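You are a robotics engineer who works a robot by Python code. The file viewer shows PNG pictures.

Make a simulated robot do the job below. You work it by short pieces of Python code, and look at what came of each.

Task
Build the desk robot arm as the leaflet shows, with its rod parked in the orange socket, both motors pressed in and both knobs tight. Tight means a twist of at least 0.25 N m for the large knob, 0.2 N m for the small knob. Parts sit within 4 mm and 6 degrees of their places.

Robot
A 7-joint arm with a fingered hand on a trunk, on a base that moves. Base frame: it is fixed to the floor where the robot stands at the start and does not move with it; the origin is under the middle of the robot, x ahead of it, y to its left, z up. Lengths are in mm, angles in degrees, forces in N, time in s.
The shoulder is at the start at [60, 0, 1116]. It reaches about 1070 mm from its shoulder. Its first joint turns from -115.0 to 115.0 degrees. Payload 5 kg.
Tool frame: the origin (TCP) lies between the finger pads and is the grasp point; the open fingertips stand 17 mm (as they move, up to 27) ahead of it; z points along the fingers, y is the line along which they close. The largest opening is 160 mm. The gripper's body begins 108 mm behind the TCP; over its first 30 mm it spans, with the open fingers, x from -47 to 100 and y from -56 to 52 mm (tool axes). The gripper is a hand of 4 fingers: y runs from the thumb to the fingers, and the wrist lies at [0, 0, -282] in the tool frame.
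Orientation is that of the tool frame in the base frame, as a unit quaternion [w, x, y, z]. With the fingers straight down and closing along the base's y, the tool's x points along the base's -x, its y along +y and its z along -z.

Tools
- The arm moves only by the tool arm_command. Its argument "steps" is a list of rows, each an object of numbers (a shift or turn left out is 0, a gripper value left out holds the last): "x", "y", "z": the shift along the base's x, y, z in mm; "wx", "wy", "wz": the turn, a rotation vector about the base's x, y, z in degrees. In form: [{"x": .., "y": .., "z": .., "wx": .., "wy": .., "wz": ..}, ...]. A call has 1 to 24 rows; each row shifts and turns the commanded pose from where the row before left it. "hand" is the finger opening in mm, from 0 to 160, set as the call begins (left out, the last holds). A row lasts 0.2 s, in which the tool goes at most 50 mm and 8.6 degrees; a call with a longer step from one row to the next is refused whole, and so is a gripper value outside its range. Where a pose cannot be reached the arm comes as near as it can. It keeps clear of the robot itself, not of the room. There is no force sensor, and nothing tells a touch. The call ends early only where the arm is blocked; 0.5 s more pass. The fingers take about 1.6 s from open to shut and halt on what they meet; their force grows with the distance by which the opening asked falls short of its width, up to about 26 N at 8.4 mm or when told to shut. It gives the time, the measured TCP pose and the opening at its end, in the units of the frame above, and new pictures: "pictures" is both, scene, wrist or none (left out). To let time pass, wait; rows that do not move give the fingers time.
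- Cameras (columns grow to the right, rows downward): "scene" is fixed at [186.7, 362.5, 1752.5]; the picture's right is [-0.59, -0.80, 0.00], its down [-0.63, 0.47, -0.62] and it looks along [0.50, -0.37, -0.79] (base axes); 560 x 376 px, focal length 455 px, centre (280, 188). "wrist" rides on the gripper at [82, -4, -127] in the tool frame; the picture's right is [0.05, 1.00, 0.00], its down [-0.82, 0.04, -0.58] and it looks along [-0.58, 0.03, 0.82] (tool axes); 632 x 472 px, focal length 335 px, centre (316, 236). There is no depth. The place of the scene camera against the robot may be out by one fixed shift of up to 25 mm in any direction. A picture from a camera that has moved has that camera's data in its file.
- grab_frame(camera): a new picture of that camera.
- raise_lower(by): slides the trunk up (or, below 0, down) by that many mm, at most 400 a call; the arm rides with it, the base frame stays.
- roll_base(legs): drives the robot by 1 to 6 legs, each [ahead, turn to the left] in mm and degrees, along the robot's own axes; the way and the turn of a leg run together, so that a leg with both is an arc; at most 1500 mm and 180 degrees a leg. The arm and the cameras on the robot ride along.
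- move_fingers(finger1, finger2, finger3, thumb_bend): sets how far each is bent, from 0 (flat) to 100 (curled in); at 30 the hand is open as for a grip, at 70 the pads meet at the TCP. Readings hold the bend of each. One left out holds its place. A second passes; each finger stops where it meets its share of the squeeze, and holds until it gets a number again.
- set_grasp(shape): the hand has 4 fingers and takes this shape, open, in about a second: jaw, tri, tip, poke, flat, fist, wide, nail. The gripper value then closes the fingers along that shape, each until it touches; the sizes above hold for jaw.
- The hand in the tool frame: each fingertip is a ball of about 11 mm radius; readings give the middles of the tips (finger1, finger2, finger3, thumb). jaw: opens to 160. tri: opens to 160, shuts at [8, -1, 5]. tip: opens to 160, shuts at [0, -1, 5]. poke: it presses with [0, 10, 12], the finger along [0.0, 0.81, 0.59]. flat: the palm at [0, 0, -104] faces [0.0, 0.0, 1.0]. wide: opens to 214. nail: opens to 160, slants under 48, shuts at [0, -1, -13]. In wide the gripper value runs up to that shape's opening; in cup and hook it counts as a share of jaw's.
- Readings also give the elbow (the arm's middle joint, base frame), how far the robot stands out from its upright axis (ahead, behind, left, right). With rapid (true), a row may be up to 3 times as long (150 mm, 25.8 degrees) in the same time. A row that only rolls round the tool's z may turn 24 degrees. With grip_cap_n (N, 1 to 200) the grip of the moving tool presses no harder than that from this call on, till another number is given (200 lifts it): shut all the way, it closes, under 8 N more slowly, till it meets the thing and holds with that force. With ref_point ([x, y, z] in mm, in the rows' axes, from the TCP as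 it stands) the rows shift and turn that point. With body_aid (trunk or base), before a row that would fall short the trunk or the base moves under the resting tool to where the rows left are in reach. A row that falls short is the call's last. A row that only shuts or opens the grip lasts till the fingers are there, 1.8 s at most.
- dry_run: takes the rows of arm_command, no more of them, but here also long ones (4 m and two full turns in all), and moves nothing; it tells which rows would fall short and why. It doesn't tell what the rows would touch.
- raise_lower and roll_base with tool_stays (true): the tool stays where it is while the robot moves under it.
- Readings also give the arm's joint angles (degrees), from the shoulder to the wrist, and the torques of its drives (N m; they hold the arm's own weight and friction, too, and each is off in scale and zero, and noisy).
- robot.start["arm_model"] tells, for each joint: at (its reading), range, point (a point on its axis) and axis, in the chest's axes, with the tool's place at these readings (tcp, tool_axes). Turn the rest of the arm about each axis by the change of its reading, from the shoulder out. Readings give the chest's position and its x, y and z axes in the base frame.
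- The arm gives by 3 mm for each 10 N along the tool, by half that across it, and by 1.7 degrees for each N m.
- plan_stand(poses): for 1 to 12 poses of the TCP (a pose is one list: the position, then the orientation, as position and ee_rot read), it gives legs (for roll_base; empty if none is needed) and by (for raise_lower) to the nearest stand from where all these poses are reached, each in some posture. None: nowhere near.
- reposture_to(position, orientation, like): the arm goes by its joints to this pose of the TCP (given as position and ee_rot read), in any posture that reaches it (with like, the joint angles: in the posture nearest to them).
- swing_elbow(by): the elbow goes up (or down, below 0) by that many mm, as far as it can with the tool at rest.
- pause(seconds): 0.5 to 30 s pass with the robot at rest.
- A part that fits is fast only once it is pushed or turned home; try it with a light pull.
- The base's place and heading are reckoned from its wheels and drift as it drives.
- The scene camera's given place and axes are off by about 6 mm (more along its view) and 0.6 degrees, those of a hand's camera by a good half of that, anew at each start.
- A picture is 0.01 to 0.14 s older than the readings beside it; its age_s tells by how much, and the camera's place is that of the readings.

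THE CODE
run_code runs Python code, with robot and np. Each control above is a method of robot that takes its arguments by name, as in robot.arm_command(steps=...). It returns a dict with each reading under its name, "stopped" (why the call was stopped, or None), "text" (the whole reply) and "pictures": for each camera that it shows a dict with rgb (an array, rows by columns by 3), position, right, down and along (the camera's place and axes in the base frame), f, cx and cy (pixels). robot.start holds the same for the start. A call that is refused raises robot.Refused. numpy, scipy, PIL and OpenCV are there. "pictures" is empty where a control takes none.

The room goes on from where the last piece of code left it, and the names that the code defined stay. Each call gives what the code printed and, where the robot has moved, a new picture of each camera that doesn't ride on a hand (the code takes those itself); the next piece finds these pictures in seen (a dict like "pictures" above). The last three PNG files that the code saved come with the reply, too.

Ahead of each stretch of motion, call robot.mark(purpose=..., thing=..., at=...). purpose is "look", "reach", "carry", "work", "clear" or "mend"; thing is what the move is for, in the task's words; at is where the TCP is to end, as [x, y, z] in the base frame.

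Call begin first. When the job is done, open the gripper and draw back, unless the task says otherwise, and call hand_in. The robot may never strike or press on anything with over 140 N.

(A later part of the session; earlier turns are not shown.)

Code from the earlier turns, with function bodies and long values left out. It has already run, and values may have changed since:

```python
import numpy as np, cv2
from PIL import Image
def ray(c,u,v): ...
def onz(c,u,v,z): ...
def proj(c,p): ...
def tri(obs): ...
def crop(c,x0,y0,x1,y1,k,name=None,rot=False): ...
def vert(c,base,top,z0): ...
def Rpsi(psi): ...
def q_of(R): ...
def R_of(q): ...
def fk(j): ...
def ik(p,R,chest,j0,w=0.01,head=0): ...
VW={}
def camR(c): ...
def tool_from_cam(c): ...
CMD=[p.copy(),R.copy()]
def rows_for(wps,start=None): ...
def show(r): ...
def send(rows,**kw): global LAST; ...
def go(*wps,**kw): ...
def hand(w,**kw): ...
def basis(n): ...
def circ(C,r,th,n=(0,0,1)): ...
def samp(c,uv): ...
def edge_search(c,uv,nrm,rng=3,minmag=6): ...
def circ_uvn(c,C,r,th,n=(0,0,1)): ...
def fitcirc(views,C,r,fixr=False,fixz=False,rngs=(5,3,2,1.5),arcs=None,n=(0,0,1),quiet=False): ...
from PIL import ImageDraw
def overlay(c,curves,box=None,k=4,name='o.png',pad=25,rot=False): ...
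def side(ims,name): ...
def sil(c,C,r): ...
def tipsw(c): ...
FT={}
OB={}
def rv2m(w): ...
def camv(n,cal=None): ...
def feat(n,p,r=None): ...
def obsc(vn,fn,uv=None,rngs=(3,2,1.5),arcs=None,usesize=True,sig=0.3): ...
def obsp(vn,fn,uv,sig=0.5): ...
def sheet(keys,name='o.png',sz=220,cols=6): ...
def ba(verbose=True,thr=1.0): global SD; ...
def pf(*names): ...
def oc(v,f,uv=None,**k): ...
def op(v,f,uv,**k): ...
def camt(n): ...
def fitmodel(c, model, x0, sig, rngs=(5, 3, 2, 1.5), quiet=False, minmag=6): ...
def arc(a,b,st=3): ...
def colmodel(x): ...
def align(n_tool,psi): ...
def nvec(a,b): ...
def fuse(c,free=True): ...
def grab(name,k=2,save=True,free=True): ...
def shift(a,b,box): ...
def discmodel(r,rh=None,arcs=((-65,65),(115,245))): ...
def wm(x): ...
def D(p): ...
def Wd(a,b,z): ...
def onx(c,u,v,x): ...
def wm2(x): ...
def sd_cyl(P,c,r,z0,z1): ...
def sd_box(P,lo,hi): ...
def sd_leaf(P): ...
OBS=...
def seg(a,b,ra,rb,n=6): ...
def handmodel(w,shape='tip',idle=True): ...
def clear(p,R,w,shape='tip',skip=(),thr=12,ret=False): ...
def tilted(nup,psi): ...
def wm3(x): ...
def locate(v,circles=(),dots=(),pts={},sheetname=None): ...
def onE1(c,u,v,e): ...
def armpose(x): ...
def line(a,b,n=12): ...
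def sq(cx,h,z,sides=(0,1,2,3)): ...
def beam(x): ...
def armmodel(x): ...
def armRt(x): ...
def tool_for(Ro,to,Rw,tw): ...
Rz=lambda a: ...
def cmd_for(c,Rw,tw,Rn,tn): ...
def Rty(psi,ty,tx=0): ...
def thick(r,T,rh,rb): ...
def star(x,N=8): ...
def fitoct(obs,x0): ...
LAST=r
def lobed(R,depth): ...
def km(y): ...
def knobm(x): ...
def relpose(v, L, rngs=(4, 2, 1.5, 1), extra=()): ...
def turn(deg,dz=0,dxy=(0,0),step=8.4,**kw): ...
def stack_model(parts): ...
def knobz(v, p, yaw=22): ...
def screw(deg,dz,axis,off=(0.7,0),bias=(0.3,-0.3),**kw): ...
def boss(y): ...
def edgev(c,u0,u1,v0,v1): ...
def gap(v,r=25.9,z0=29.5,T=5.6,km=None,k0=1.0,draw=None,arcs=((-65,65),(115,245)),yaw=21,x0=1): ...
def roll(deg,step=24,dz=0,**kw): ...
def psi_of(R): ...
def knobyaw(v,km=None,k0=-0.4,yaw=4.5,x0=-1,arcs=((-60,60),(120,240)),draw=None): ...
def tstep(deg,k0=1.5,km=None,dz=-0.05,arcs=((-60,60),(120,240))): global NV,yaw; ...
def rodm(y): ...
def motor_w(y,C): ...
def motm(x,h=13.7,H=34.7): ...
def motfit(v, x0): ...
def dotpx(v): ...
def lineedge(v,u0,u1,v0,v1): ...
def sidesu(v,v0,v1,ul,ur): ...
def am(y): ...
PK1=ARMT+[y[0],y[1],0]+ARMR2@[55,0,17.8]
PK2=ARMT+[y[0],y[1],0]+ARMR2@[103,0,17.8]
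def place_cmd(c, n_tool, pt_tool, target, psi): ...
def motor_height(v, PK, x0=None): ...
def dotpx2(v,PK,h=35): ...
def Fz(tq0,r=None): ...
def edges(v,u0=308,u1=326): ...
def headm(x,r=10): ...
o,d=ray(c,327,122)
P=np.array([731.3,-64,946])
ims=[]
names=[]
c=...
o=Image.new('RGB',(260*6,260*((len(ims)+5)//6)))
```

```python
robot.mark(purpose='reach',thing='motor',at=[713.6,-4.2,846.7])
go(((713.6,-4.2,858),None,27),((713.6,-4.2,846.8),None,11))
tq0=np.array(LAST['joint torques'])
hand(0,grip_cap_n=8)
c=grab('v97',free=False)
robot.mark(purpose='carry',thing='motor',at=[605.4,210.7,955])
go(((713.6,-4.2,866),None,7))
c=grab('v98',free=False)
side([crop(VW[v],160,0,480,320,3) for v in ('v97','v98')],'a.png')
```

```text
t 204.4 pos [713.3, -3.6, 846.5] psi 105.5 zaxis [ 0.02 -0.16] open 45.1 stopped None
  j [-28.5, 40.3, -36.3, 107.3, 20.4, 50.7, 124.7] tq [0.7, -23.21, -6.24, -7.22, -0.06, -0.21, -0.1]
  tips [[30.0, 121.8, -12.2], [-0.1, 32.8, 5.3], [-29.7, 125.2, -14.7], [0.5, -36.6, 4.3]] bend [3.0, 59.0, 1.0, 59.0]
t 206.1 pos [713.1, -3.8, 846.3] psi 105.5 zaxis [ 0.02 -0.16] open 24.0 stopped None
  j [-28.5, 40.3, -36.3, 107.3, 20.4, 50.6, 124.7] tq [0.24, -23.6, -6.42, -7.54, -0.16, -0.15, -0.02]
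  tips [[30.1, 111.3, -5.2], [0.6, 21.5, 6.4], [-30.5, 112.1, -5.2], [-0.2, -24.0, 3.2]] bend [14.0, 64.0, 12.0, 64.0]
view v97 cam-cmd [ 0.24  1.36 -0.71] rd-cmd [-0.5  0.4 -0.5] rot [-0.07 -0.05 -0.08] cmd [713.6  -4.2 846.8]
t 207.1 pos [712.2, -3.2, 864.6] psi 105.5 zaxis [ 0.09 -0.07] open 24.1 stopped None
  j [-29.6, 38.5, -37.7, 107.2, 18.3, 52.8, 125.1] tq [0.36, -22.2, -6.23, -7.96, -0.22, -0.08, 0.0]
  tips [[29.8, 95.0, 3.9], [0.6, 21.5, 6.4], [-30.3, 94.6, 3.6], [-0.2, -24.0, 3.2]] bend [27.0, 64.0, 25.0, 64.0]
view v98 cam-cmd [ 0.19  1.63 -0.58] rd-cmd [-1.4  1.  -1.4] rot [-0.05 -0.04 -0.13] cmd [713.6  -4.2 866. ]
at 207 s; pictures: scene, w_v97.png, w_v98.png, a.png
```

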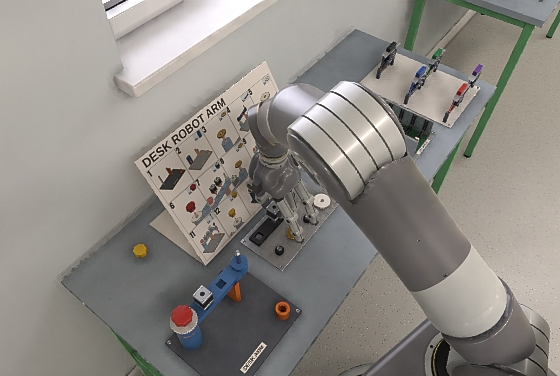

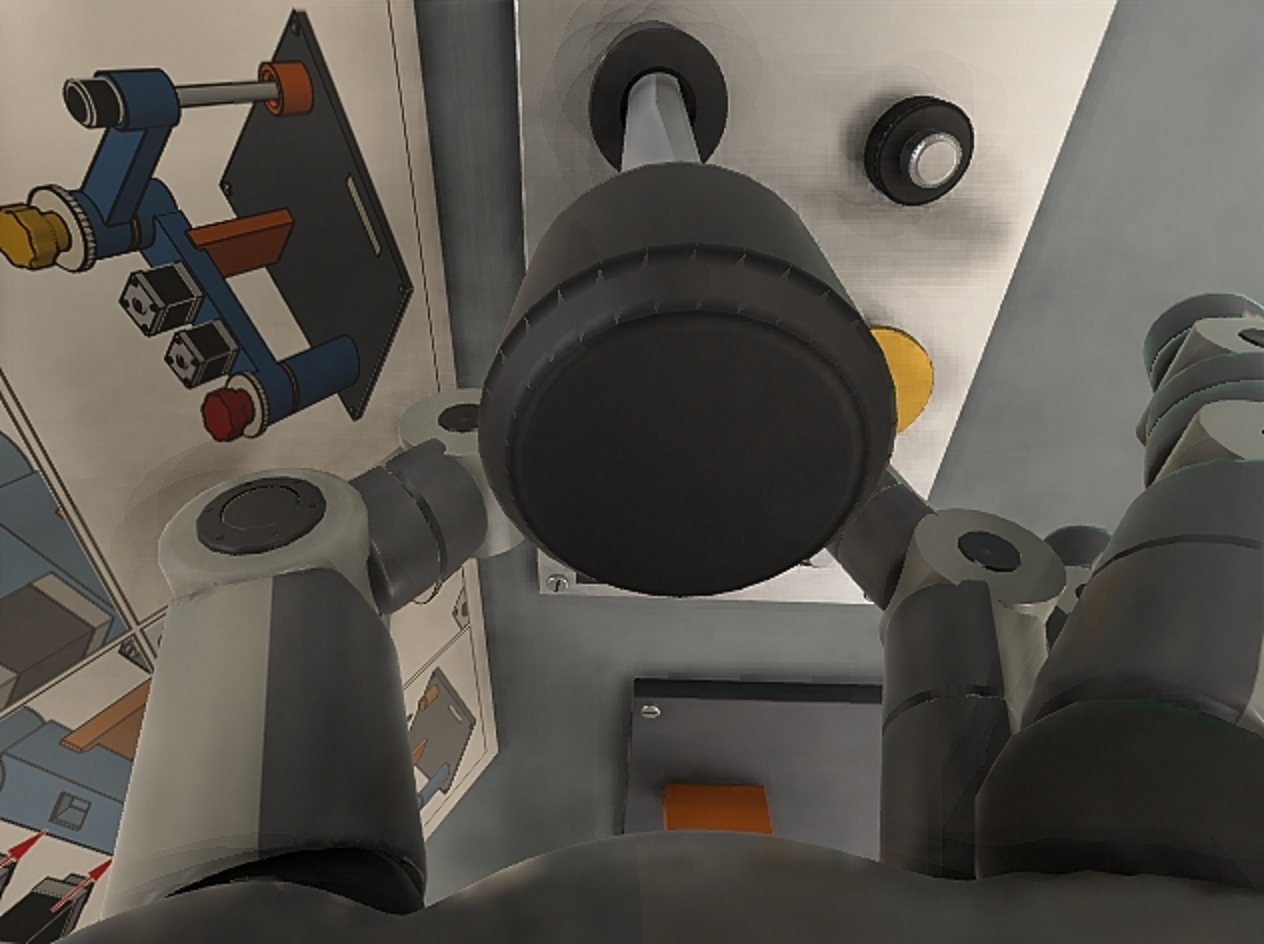

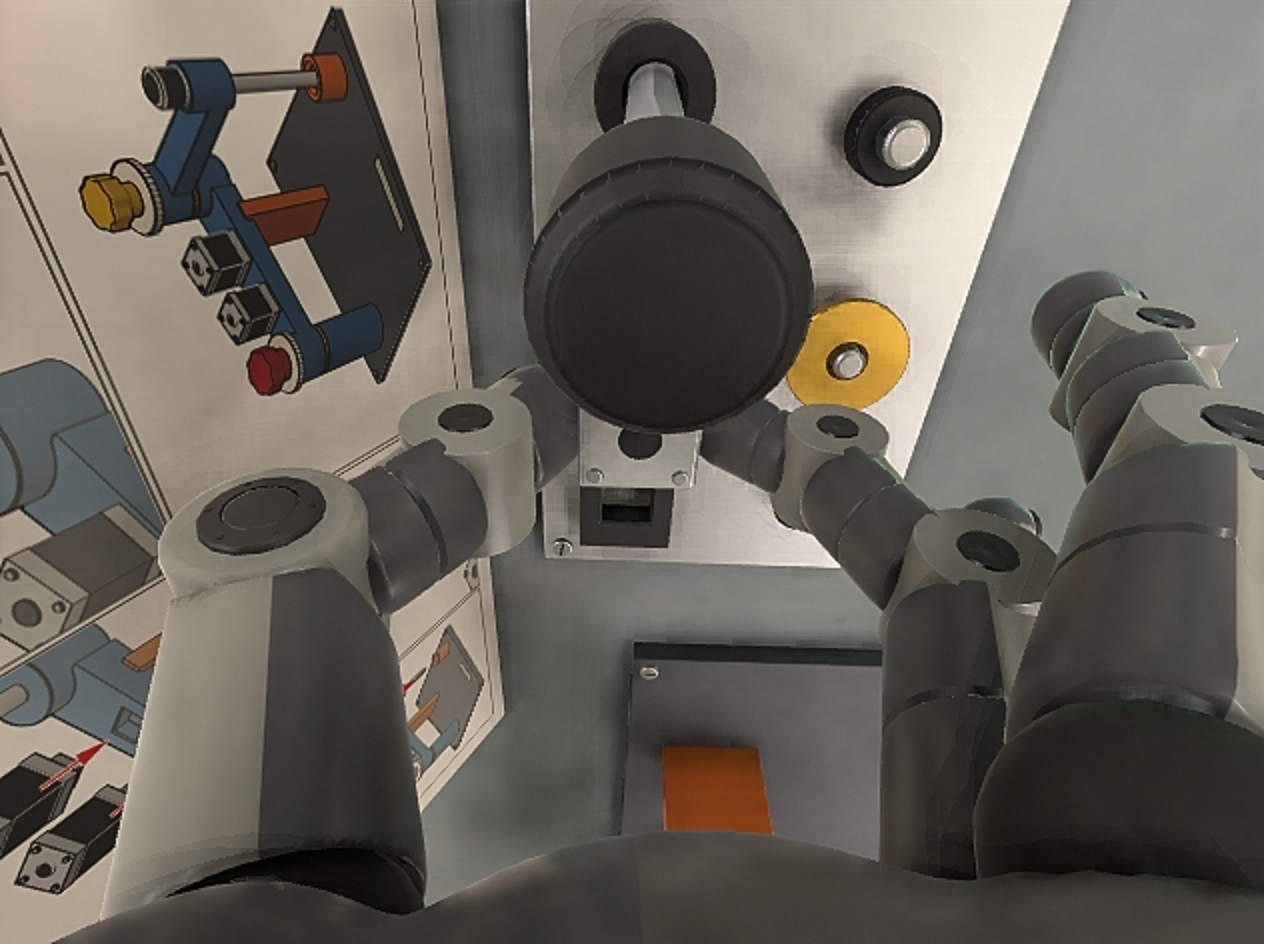

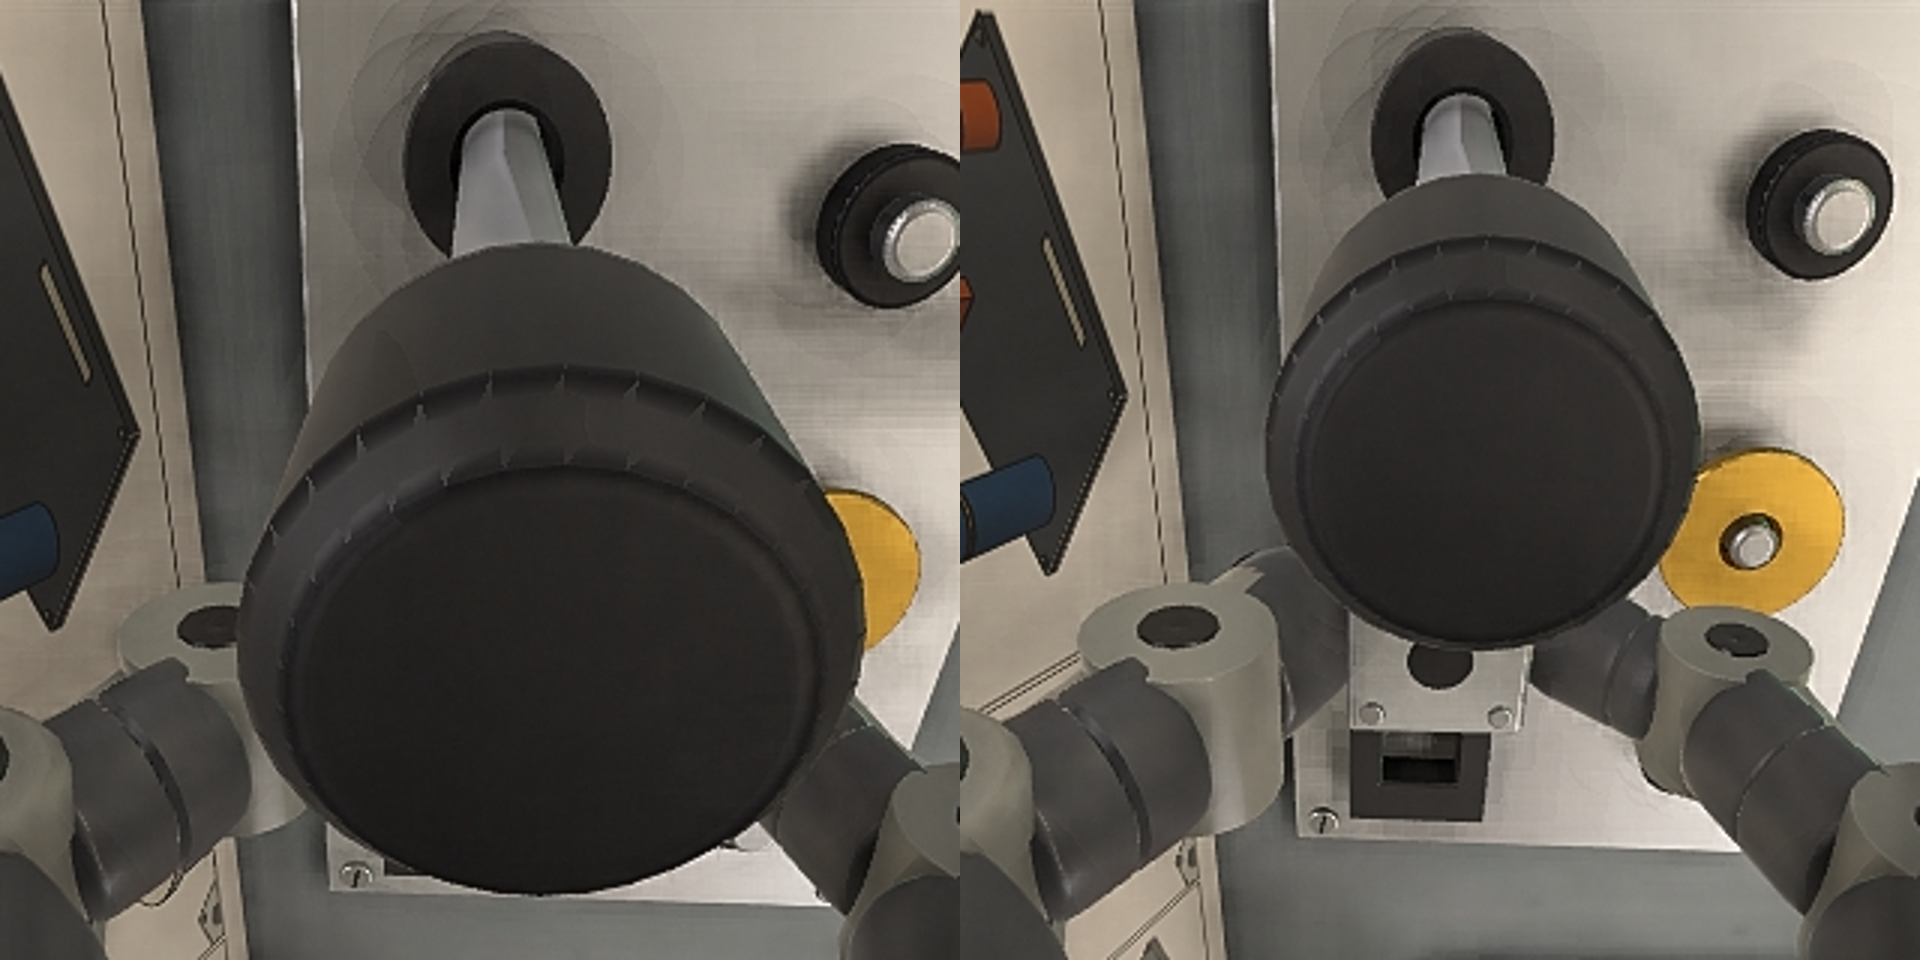

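```python
print(D(PK2),D(PK1))
go((Wd(686,-186,905),None,40),(Wd(684,-120,975),None,45),(Wd(676,-40,995),None,45),(Wd(658,25,990),None,40),(PK2+[-.4,-.8,70],None,30),(PK2+[-.4,-.8,54],None,16))
c=grab('v99',free=False)
x=motfit('v99',[0,0,0.5,0,0,0]);print(dotpx('v99'))
overlay(camt('v99'),motm(x),box=[230,20,410,300],k=4,name='a.png')
```

```text
[639.73  41.22 896.8 ] [639.97  89.22 896.8 ]
t 209.8 pos [604.4, 212.0, 949.1] psi 105.5 zaxis [ 0.02 -0.16] open 24.1 stopped None
  j [-64.4, 23.2, -43.8, 115.6, 5.6, 57.4, 158.2] tq [0.26, -17.77, -4.75, -8.79, -0.2, -0.09, -0.05]
  tips [[29.8, 95.0, 3.9], [0.6, 21.5, 6.4], [-30.3, 94.6, 3.6], [-0.2, -24.0, 3.2]] bend [27.0, 64.0, 26.0, 64.0]
view v99 cam-cmd [-0.09  1.66 -1.1 ] rd-cmd [-0.64  2.12 -1.7 ] rot [-0.08 -0.01 -0.08] cmd [605.04 209.88 950.8 ]
fit [ 0.08  0.59  1.4   2.71 -0.97  0.67] med 0.18 n 77
[319.97 220.55]
at 210 s; pictures: scene, w_v99.png, a.png
```

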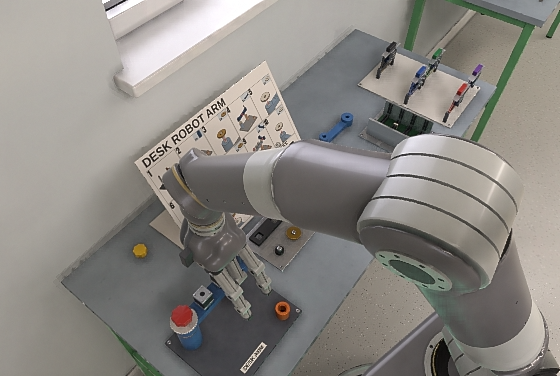

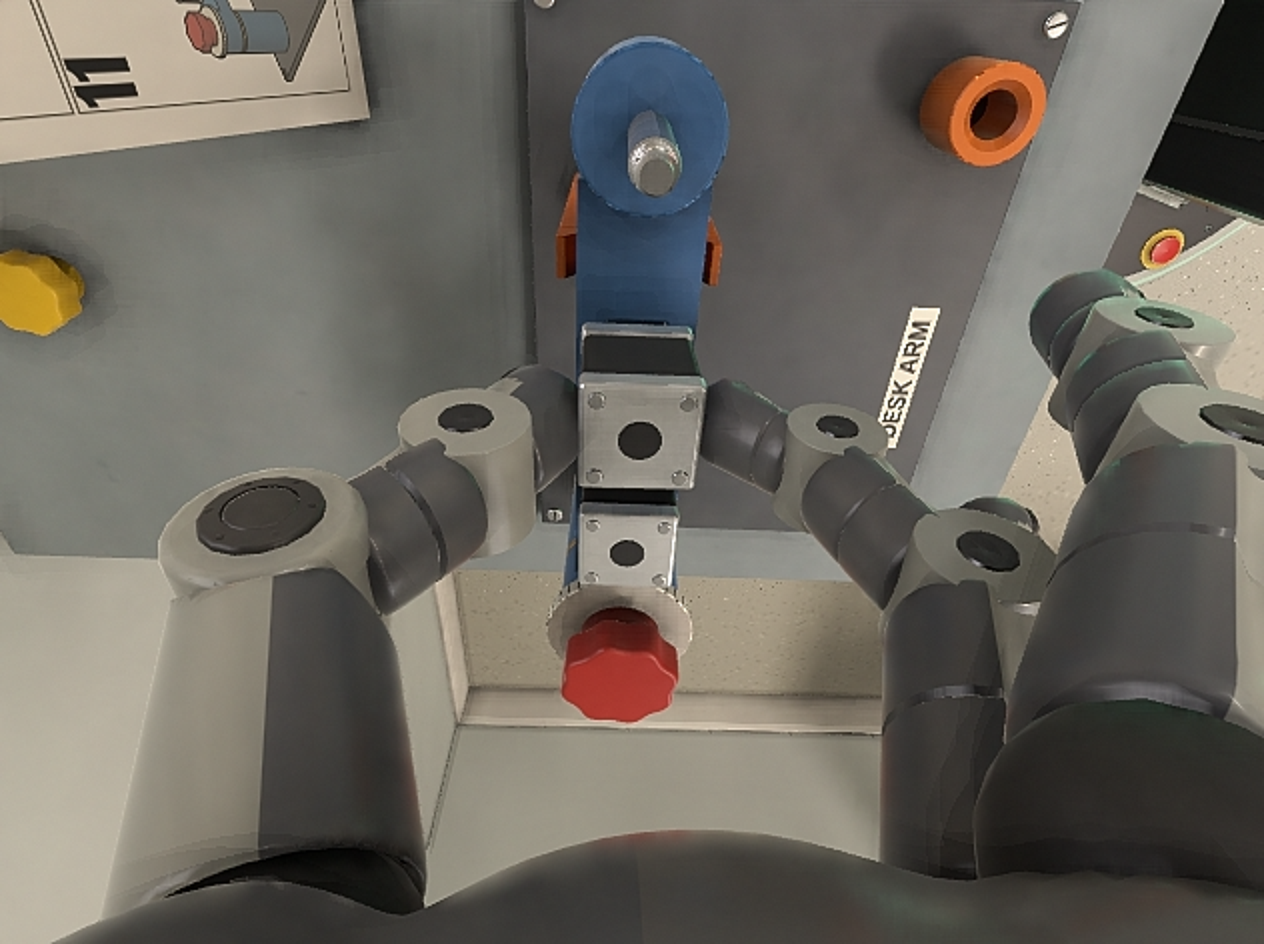

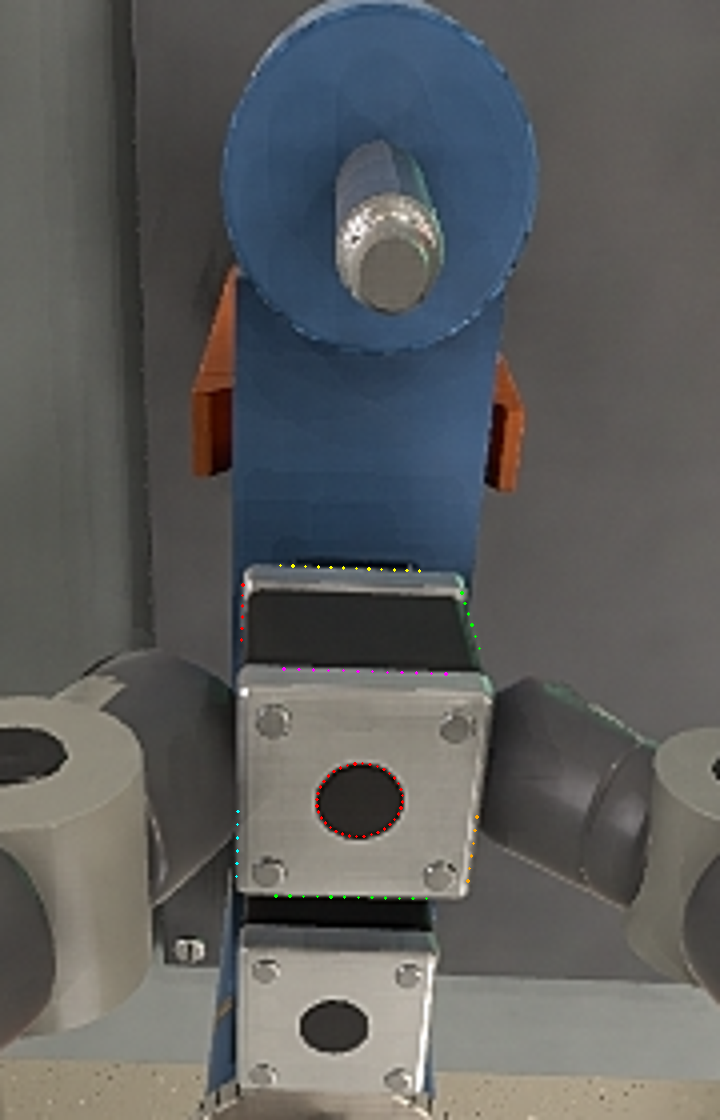

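```python
ct=camt('v99')
xm=fitmodel(ct,motm,x,np.array([2,2,1,3,3,3]),rngs=(2,1.5,1))
def armm(y,m1=True):
    R=rv2m([y[4],y[5],y[3]]);t=np.array(y[:3])
    L=[circ((57,0,-10),17.8,arc(-130,130,5)),line((16,-17,0),(36,-17,0),10),line((16,17,0),(36,17,0),10),circ((-48,0,-34.7),4.85,arc(0,350,10)),line((8.2,-6,0),(8.2,6,0),8)]
    return [P@R.T+t for P in L]
ya=fitmodel(ct,armm,[0,0,53,0,0,0],np.array([3,3,1,2,.3,.3]),rngs=(5,3,2,1.5,1))
overlay(ct,armm(ya)+motm(xm),box=[230,10,410,300],k=4,name='a.png')
for xx in (x,xm):
    R=rv2m(xx[3:]);print('peg end',xx[:3]+R@[0,0,45],'body bottom',xx[:3]+R@[0,0,34.7])
c=camv('v99');print(c['R'].T@(PK2-c['p']))
```

```text
fit [ 0.34  0.58  1.18  3.98 -1.31  0.88] med 0.16 n 91
fit [-0.16 -0.   51.27  0.05 -0.04 -0.08] med 0.24 n 105
peg end [-0.67 -1.54 46.35] body bottom [-0.5  -1.05 36.06]
peg end [-0.66 -2.55 46.06] body bottom [-0.43 -1.84 35.79]
[ 1.15 -0.47 52.6 ]
at 210 s; pictures: a.png
```

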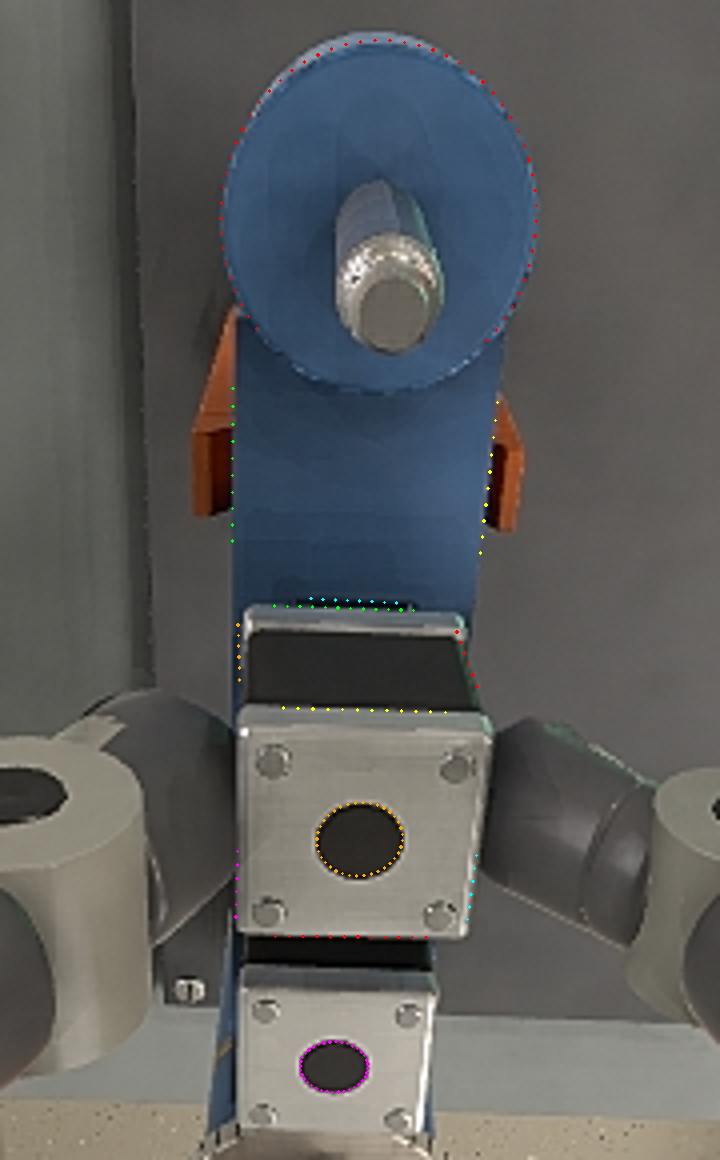

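```python
x94=motfit('v94',[0,0,0.5,0,0,0]);x95=motfit('v95',[0,0,4,0,0,0]);x87=motfit('v87',[0,0,-1,0,0,0])
for v,xx in (('v94',x94),('v95',x95),('v87',x87)):
    fitmodel(camt(v),motm,xx,np.array([2,2,1,3,3,3]),rngs=(2,1.5,1))
side([crop(VW[v],280,150,364,256,9) for v in ('v95','v99')],'a.png')
```

```text
fit [-1.06 -0.19  0.92  1.51 -0.69  1.05] med 0.22 n 78
fit [-0.89  0.04  4.37  1.06 -0.68  0.97] med 0.18 n 78
fit [-0.71 -0.21 -2.56  3.68  0.44  0.71] med 0.15 n 74
fit [-0.79 -0.18  0.67  0.86 -1.    1.24] med 0.22 n 101
fit [-0.59  0.02  4.06  0.56 -1.01  0.96] med 0.20 n 98
fit [-0.85 -0.18 -2.29  2.64 -1.47  1.25] med 0.19 n 99
at 210 s; pictures: a.png
```

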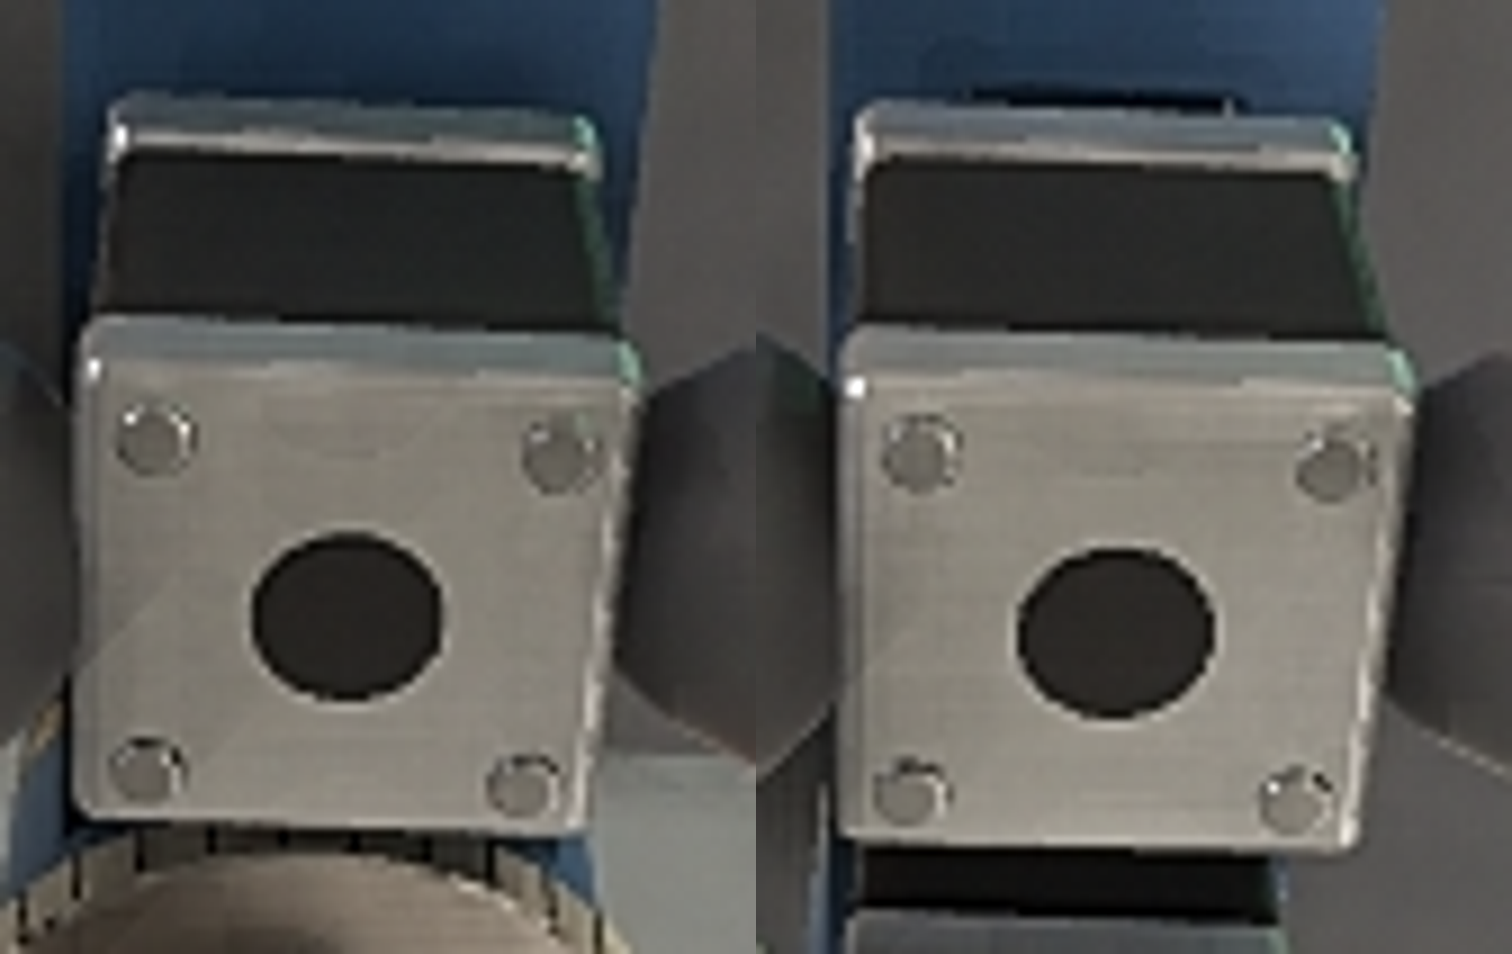

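```python
n=np.array([-0.005,-np.sin(np.radians(1.9)),1]);Rn=align(n,-254.5)
P0=CMD[0]+CMD[1]@np.array([-0.3,-0.55,0])
robot.mark(purpose='carry',thing='motor',at=[float(P0[0]),float(P0[1]),935])
tq0=np.array(LAST['joint torques'])
go((P0+[0,0,-2],Rn,2),(P0+[0,0,-10],None,2.7));print('F',Fz(tq0))
c=grab('v100',save=False,free=False);ct=camt('v100')
xm=motfit('v100',x);ya2=fitmodel(ct,lambda y:armm(y)[:4],ya+[0,0,-10,0,1.9*-1*-1,0],np.array([3,3,1,2,.5,.3]),rngs=(5,3,2,1.5,1))
overlay(ct,armm(ya2)+motm(xm),box=[230,10,410,300],k=4,name='a.png')
```

```text
t 211.0 pos [604.8, 210.3, 939.7] psi 105.4 zaxis [-1.45 -0.77] open 24.1 stopped None
  j [-63.0, 25.3, -42.8, 114.5, 6.3, 58.7, 156.8] tq [-0.25, -18.7, -5.28, -8.7, -0.18, -0.11, 0.0]
  tips [[29.8, 95.0, 3.9], [0.6, 21.5, 6.4], [-30.3, 94.6, 3.6], [-0.2, -24.0, 3.2]] bend [27.0, 64.0, 26.0, 64.0]
F -1.5986492284667317
view v100 cam-cmd [ 0.58  2.15 -1.65] rd-cmd [-0.69 -0.02 -1.1 ] rot [ 0.04 -0.18 -0.11] cmd [605.49 210.32 940.8 ]
fit [ 0.1   0.59  1.37  2.77 -1.05  0.82] med 0.19 n 78
fit [-0.87 -0.97 42.43  0.02  1.64  0.18] med 0.19 n 103
at 211 s; pictures: scene, a.png
```

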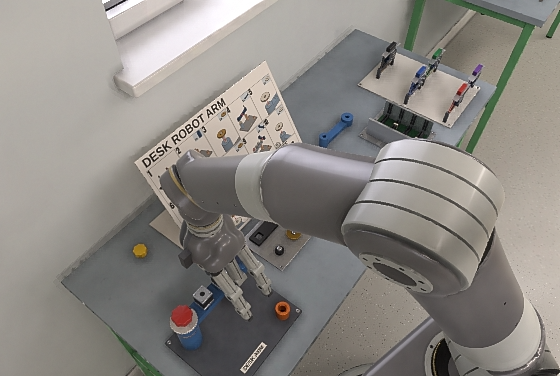

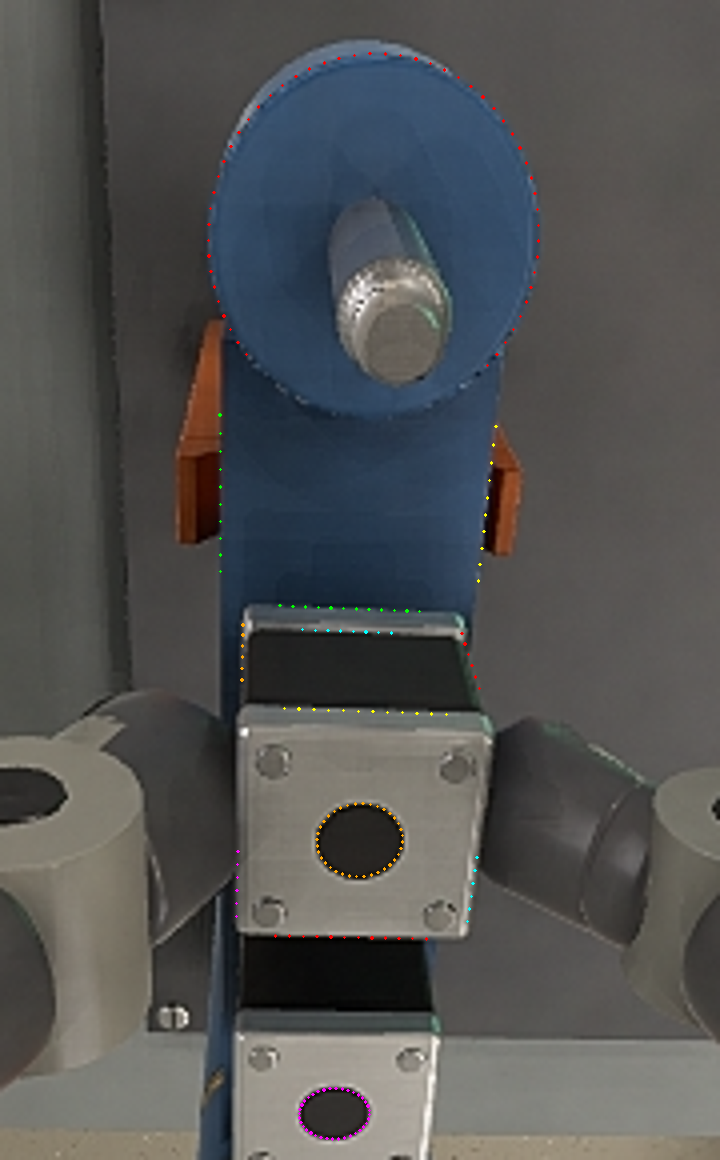

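```python
tq0=np.array(LAST['joint torques'])
go((CMD[0]+[0,0,-9],None,2.3));print('F',Fz(tq0))
c=grab('v101',save=False,free=False);ct=camt('v101')
xm=motfit('v101',xm);ya2=fitmodel(ct,lambda y:armm(y)[:4],ya2+[0,0,-7,0,0,0],np.array([3,3,2,2,.5,.3]),rngs=(5,3,2,1.5,1))
overlay(ct,armm(ya2)+motm(xm),box=[230,10,410,310],k=4,name='a.png')
```

```text
t 212.2 pos [605.2, 211.1, 932.9] psi 105.5 zaxis [-1.45 -0.77] open 18.7 stopped None
  j [-62.6, 26.0, -42.3, 114.8, 7.4, 57.7, 156.6] tq [1.13, -17.92, -5.82, -8.13, -0.64, -0.31, -0.04]
  tips [[29.8, 95.0, 3.9], [-0.1, 19.4, 5.6], [-29.7, 93.4, 5.3], [-0.5, -21.3, 3.7]] bend [27.0, 66.0, 27.0, 66.0]
F 1.6517582386117375
view v101 cam-cmd [ 0.77  1.72 -0.74] rd-cmd [-0.29  0.78  1.1 ] rot [ 0.16 -0.29 -0.08] cmd [605.49 210.32 931.8 ]
fit [ 0.21  0.38  1.04  1.81 -1.09  1.13] med 0.17 n 71
fit [ 0.4  -0.56 35.03  0.05  1.49  0.14] med 0.16 n 104
at 212 s; pictures: scene, a.png
```

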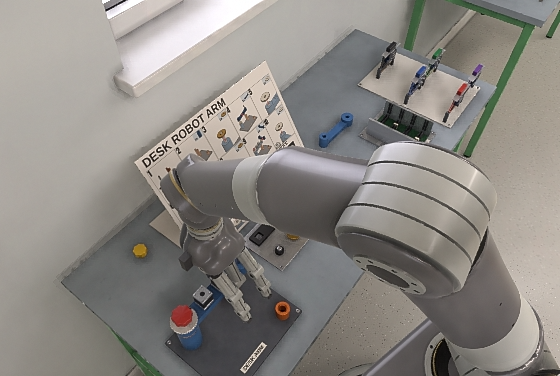

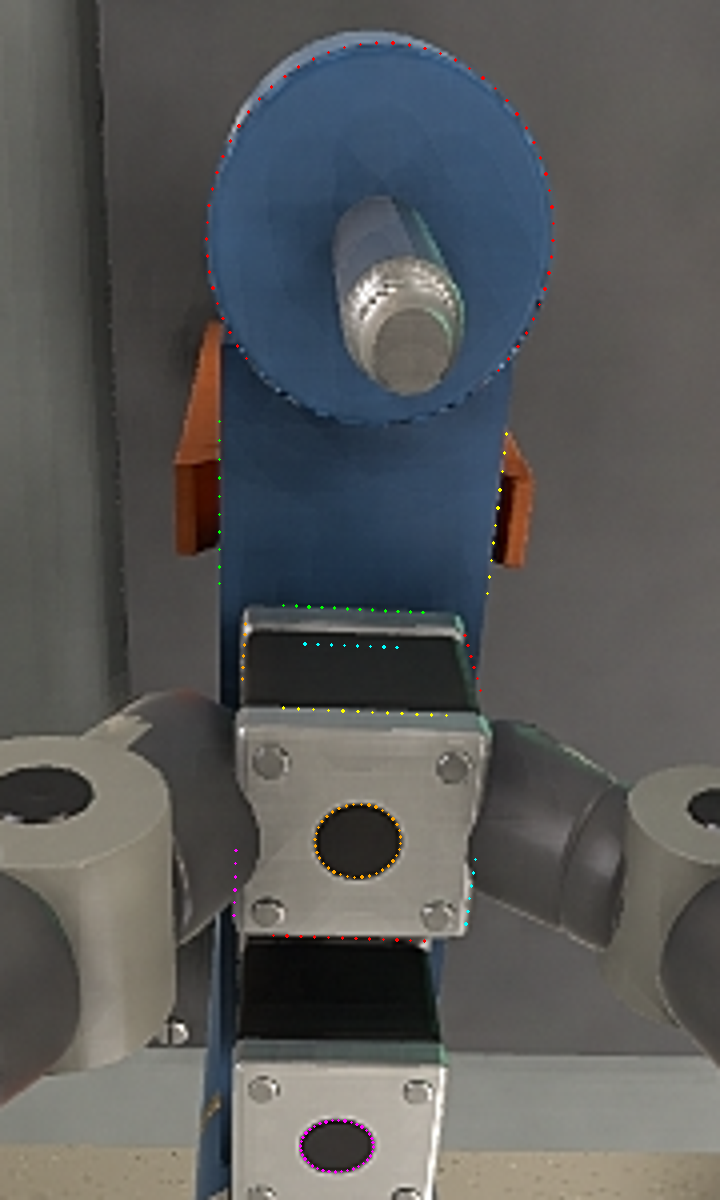

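```python
P0=CMD[0].copy()
robot.mark(purpose='work',thing='motor',at=[float(P0[0]),float(P0[1]),953])
hand(42,grip_cap_n=200)
go(((P0[0],P0[1],961),-254.5,20))
c=grab('v102',save=False,free=False)
hand(0)
tq0=np.array(LAST['joint torques'])
go(((P0[0],P0[1]-.3,954),None,7),((P0[0],P0[1]-.3,939),None,4));print('F',Fz(tq0))
c=grab('v103',save=False,free=False)
robot.mark(purpose='clear',thing='motor',at=[float(P0[0]),float(P0[1]),990])
go(((P0[0],P0[1],961),None,15),((P0[0]+2,P0[1]-4,988),None,30),hand=None) if False else go(((P0[0],P0[1],961),None,15),((P0[0]+2,P0[1]-4,990),None,30))
c=grab('v104',free=False)
side([crop(VW[v],220,10,420,340,3) for v in ('v102','v103','v104')],'a.png')
```

```text
t 213.7 pos [605.9, 210.3, 931.4] psi 105.4 zaxis [-1.45 -0.77] open 41.8 stopped None
  j [-62.5, 26.1, -42.3, 114.8, 7.5, 57.5, 156.5] tq [0.41, -18.22, -4.63, -8.54, -0.06, -0.13, -0.03]
  tips [[29.9, 121.9, -12.8], [-0.7, 31.1, 6.4], [-29.7, 124.0, -14.2], [0.5, -33.2, 3.6]] bend [4.0, 60.0, 1.0, 60.0]
t 214.6 pos [604.6, 210.1, 959.8] psi 105.4 zaxis [ 0.02 -0.16] open 41.9 stopped None
  j [-65.1, 22.1, -44.5, 115.2, 4.2, 58.8, 158.5] tq [1.07, -16.73, -4.3, -9.26, -0.08, -0.07, -0.06]
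  tips [[30.1, 124.5, -14.9], [-0.7, 31.1, 6.4], [-29.7, 124.0, -14.2], [0.5, -33.2, 3.6]] bend [2.0, 60.0, 2.0, 60.0]
view v102 cam-cmd [ 0.02  1.22 -1.12] rd-cmd [-0.89 -0.22 -1.2 ] rot [-0.01 -0.   -0.2 ] cmd [605.49 210.32 961.  ]
t 216.7 pos [605.9, 211.9, 960.7] psi 105.4 zaxis [ 0.02 -0.16] open 0.2 stopped None
  j [-65.1, 22.2, -44.5, 115.1, 4.0, 59.1, 158.5] tq [0.26, -16.87, -4.36, -9.03, -0.1, -0.16, -0.06]
  tips [[29.7, 121.8, -11.5], [0.1, 6.1, 6.7], [-29.9, 121.2, -11.5], [-0.4, -11.6, 4.4]] bend [4.0, 71.0, 4.0, 70.0]
t 218.3 pos [606.2, 209.8, 953.2] psi 105.4 zaxis [0.48 0.07] open 0.2 stopped None
  j [-64.3, 23.1, -44.0, 115.4, 5.8, 57.2, 158.0] tq [0.18, -3.74, -0.71, 0.54, -0.06, -0.98, 0.0]
  tips [[30.2, 94.7, 4.6], [0.0, 6.8, 4.9], [-30.0, 95.6, 2.9], [-0.2, -8.9, 1.8]] bend [27.0, 71.0, 27.0, 71.0]
F 33.407220429973584
view v103 cam-cmd [ 1.25 -0.57 13.67] rd-cmd [ 0.71 -0.22 14.2 ] rot [ 0.17 -0.59 -0.23] cmd [605.49 210.02 939.  ]
t 219.4 pos [608.1, 206.9, 989.0] psi 105.4 zaxis [ 0. -0.] open 0.2 stopped None
  j [-66.1, 19.5, -46.1, 113.4, 0.0, 63.2, 158.9] tq [1.09, -15.95, -4.15, -9.35, -0.04, -0.03, -0.06]
  tips [[30.0, 93.7, 5.1], [0.2, 7.6, 6.8], [-30.0, 95.6, 2.9], [0.3, -9.7, 2.7]] bend [27.0, 71.0, 27.0, 71.0]
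view v104 cam-cmd [ 1.17 -0.   -1.13] rd-cmd [ 0.61  0.58 -1.  ] rot [-0.14 -0.07 -0.13] cmd [607.49 206.32 990.  ]
at 219 s; pictures: scene, w_v104.png, a.png
```

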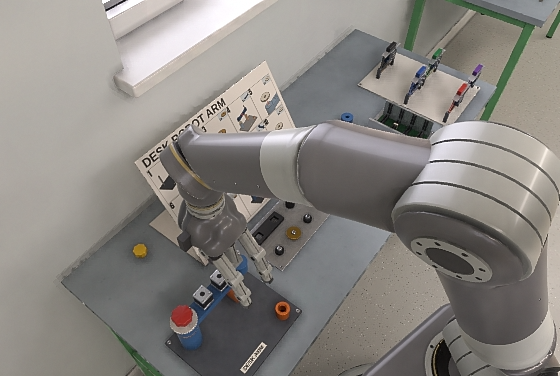

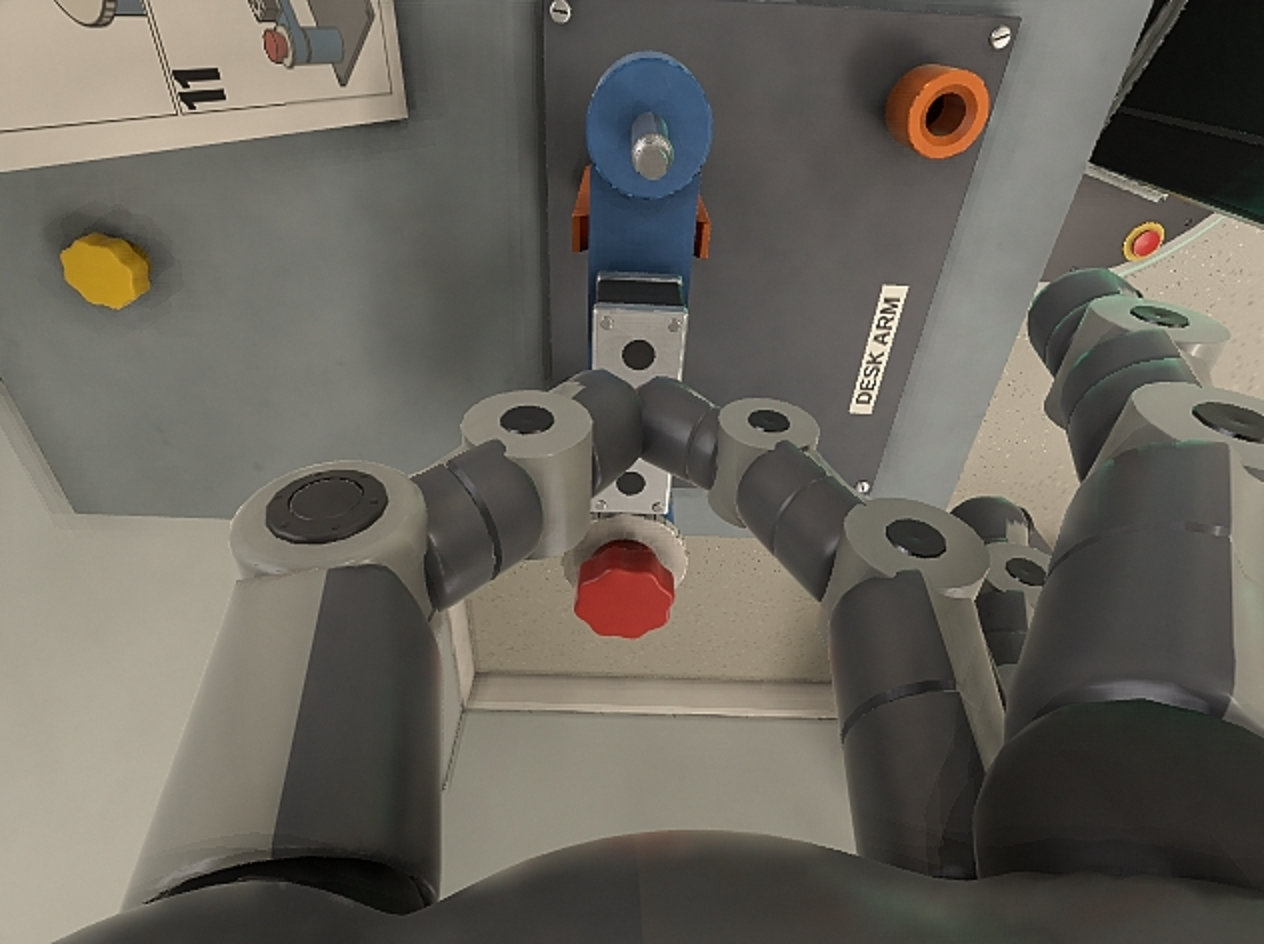

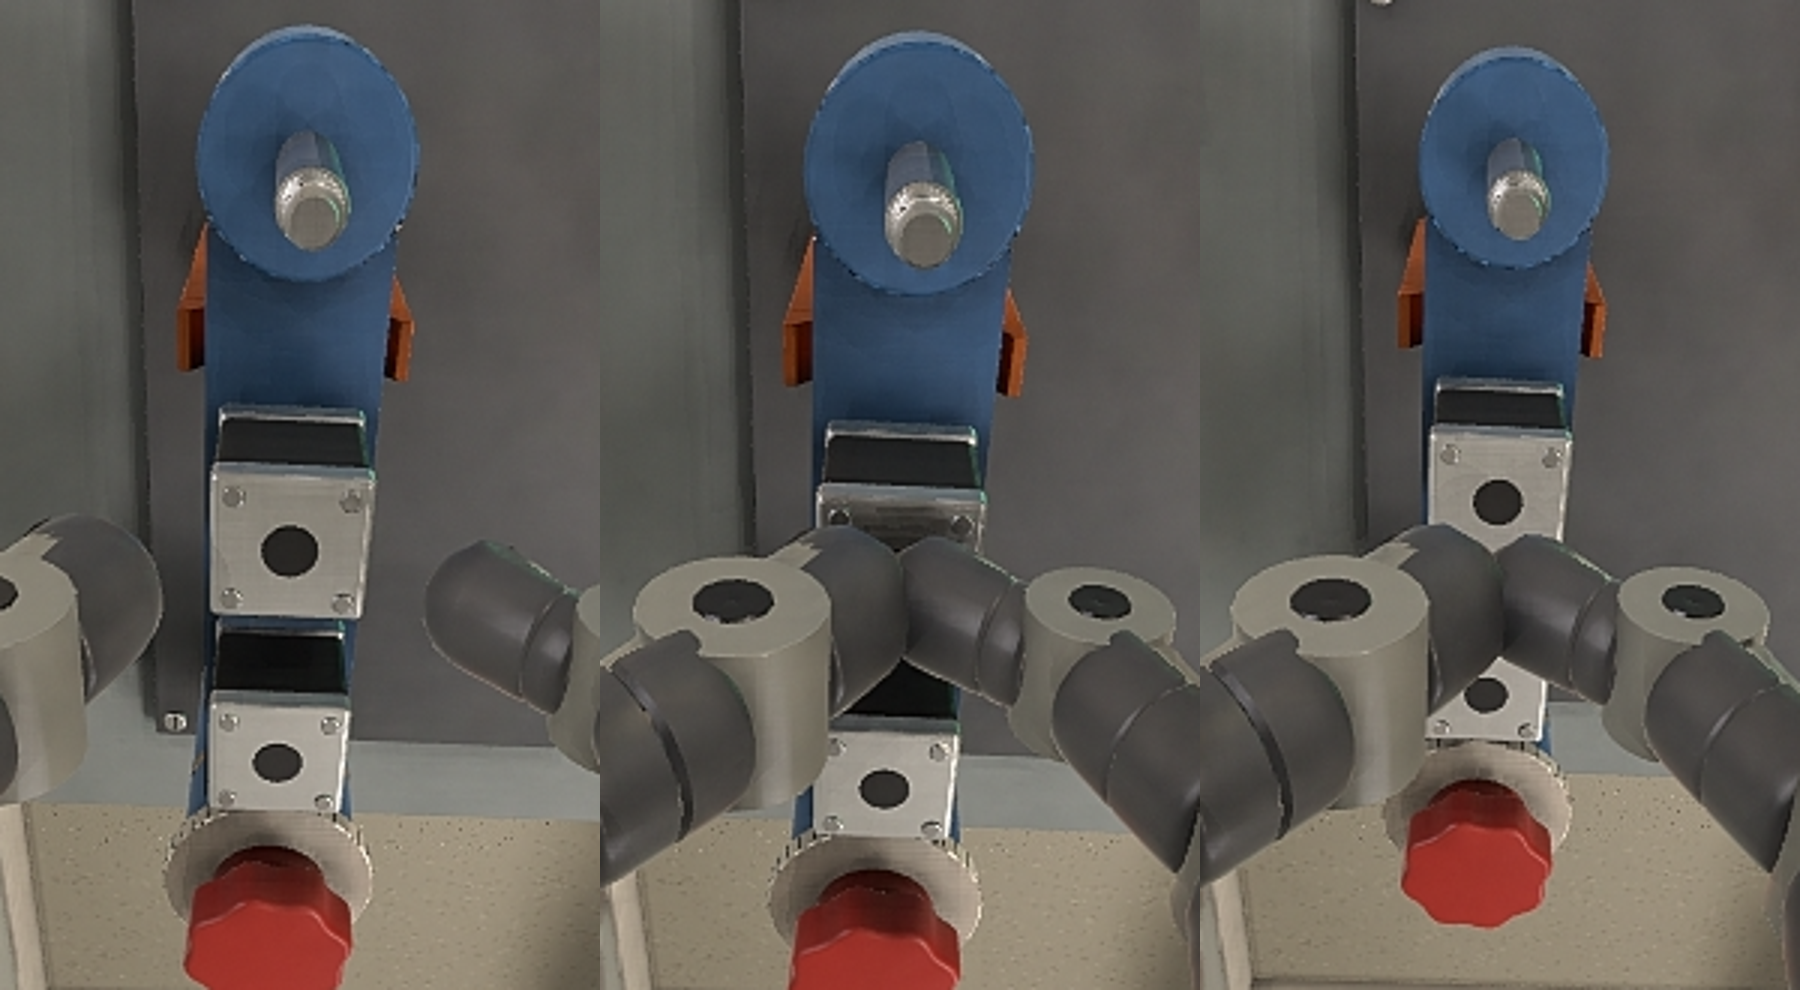

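```python
feat('hub2',(620.3,156,906.8),17.8);feat('pin2',(620.3,156,950),3.3);feat('md1',PK1+[0,0,34.7],4.8);feat('md2',PK2+[0,0,34.7],4.8)
new=[]
for v in ('v99','v102','v103','v104','v101'):
    c=camv(v)
    for f in ('hub2','sock'):
        uv=proj(c,FT[f][:3])
        if 30<uv[1]<440: obsc(v,f,rngs=(5,3,1.5,1),arcs=None);new.append((v,f))
    for f in ('md1','md2','pin2'):
        if f=='md2' and v not in ('v102','v104'): continue
        obsc(v,f,usesize=False,rngs=(4,2.5,1.5,1));new.append((v,f))
obsp('v104','p3',np.array((560,11))/2,.4);obsp('v104','p2',np.array((1000,38))/2,.4);obsp('v104','p4',np.array((863,487))/2,.4)
obsp('v99','p2',np.array((1057,25))/2,.4);obsp('v99','p1',np.array((555,515))/2,.4)
sheet(new,name='a.png',cols=8,sz=200)
```

```text
at 219 s; pictures: a.png
```

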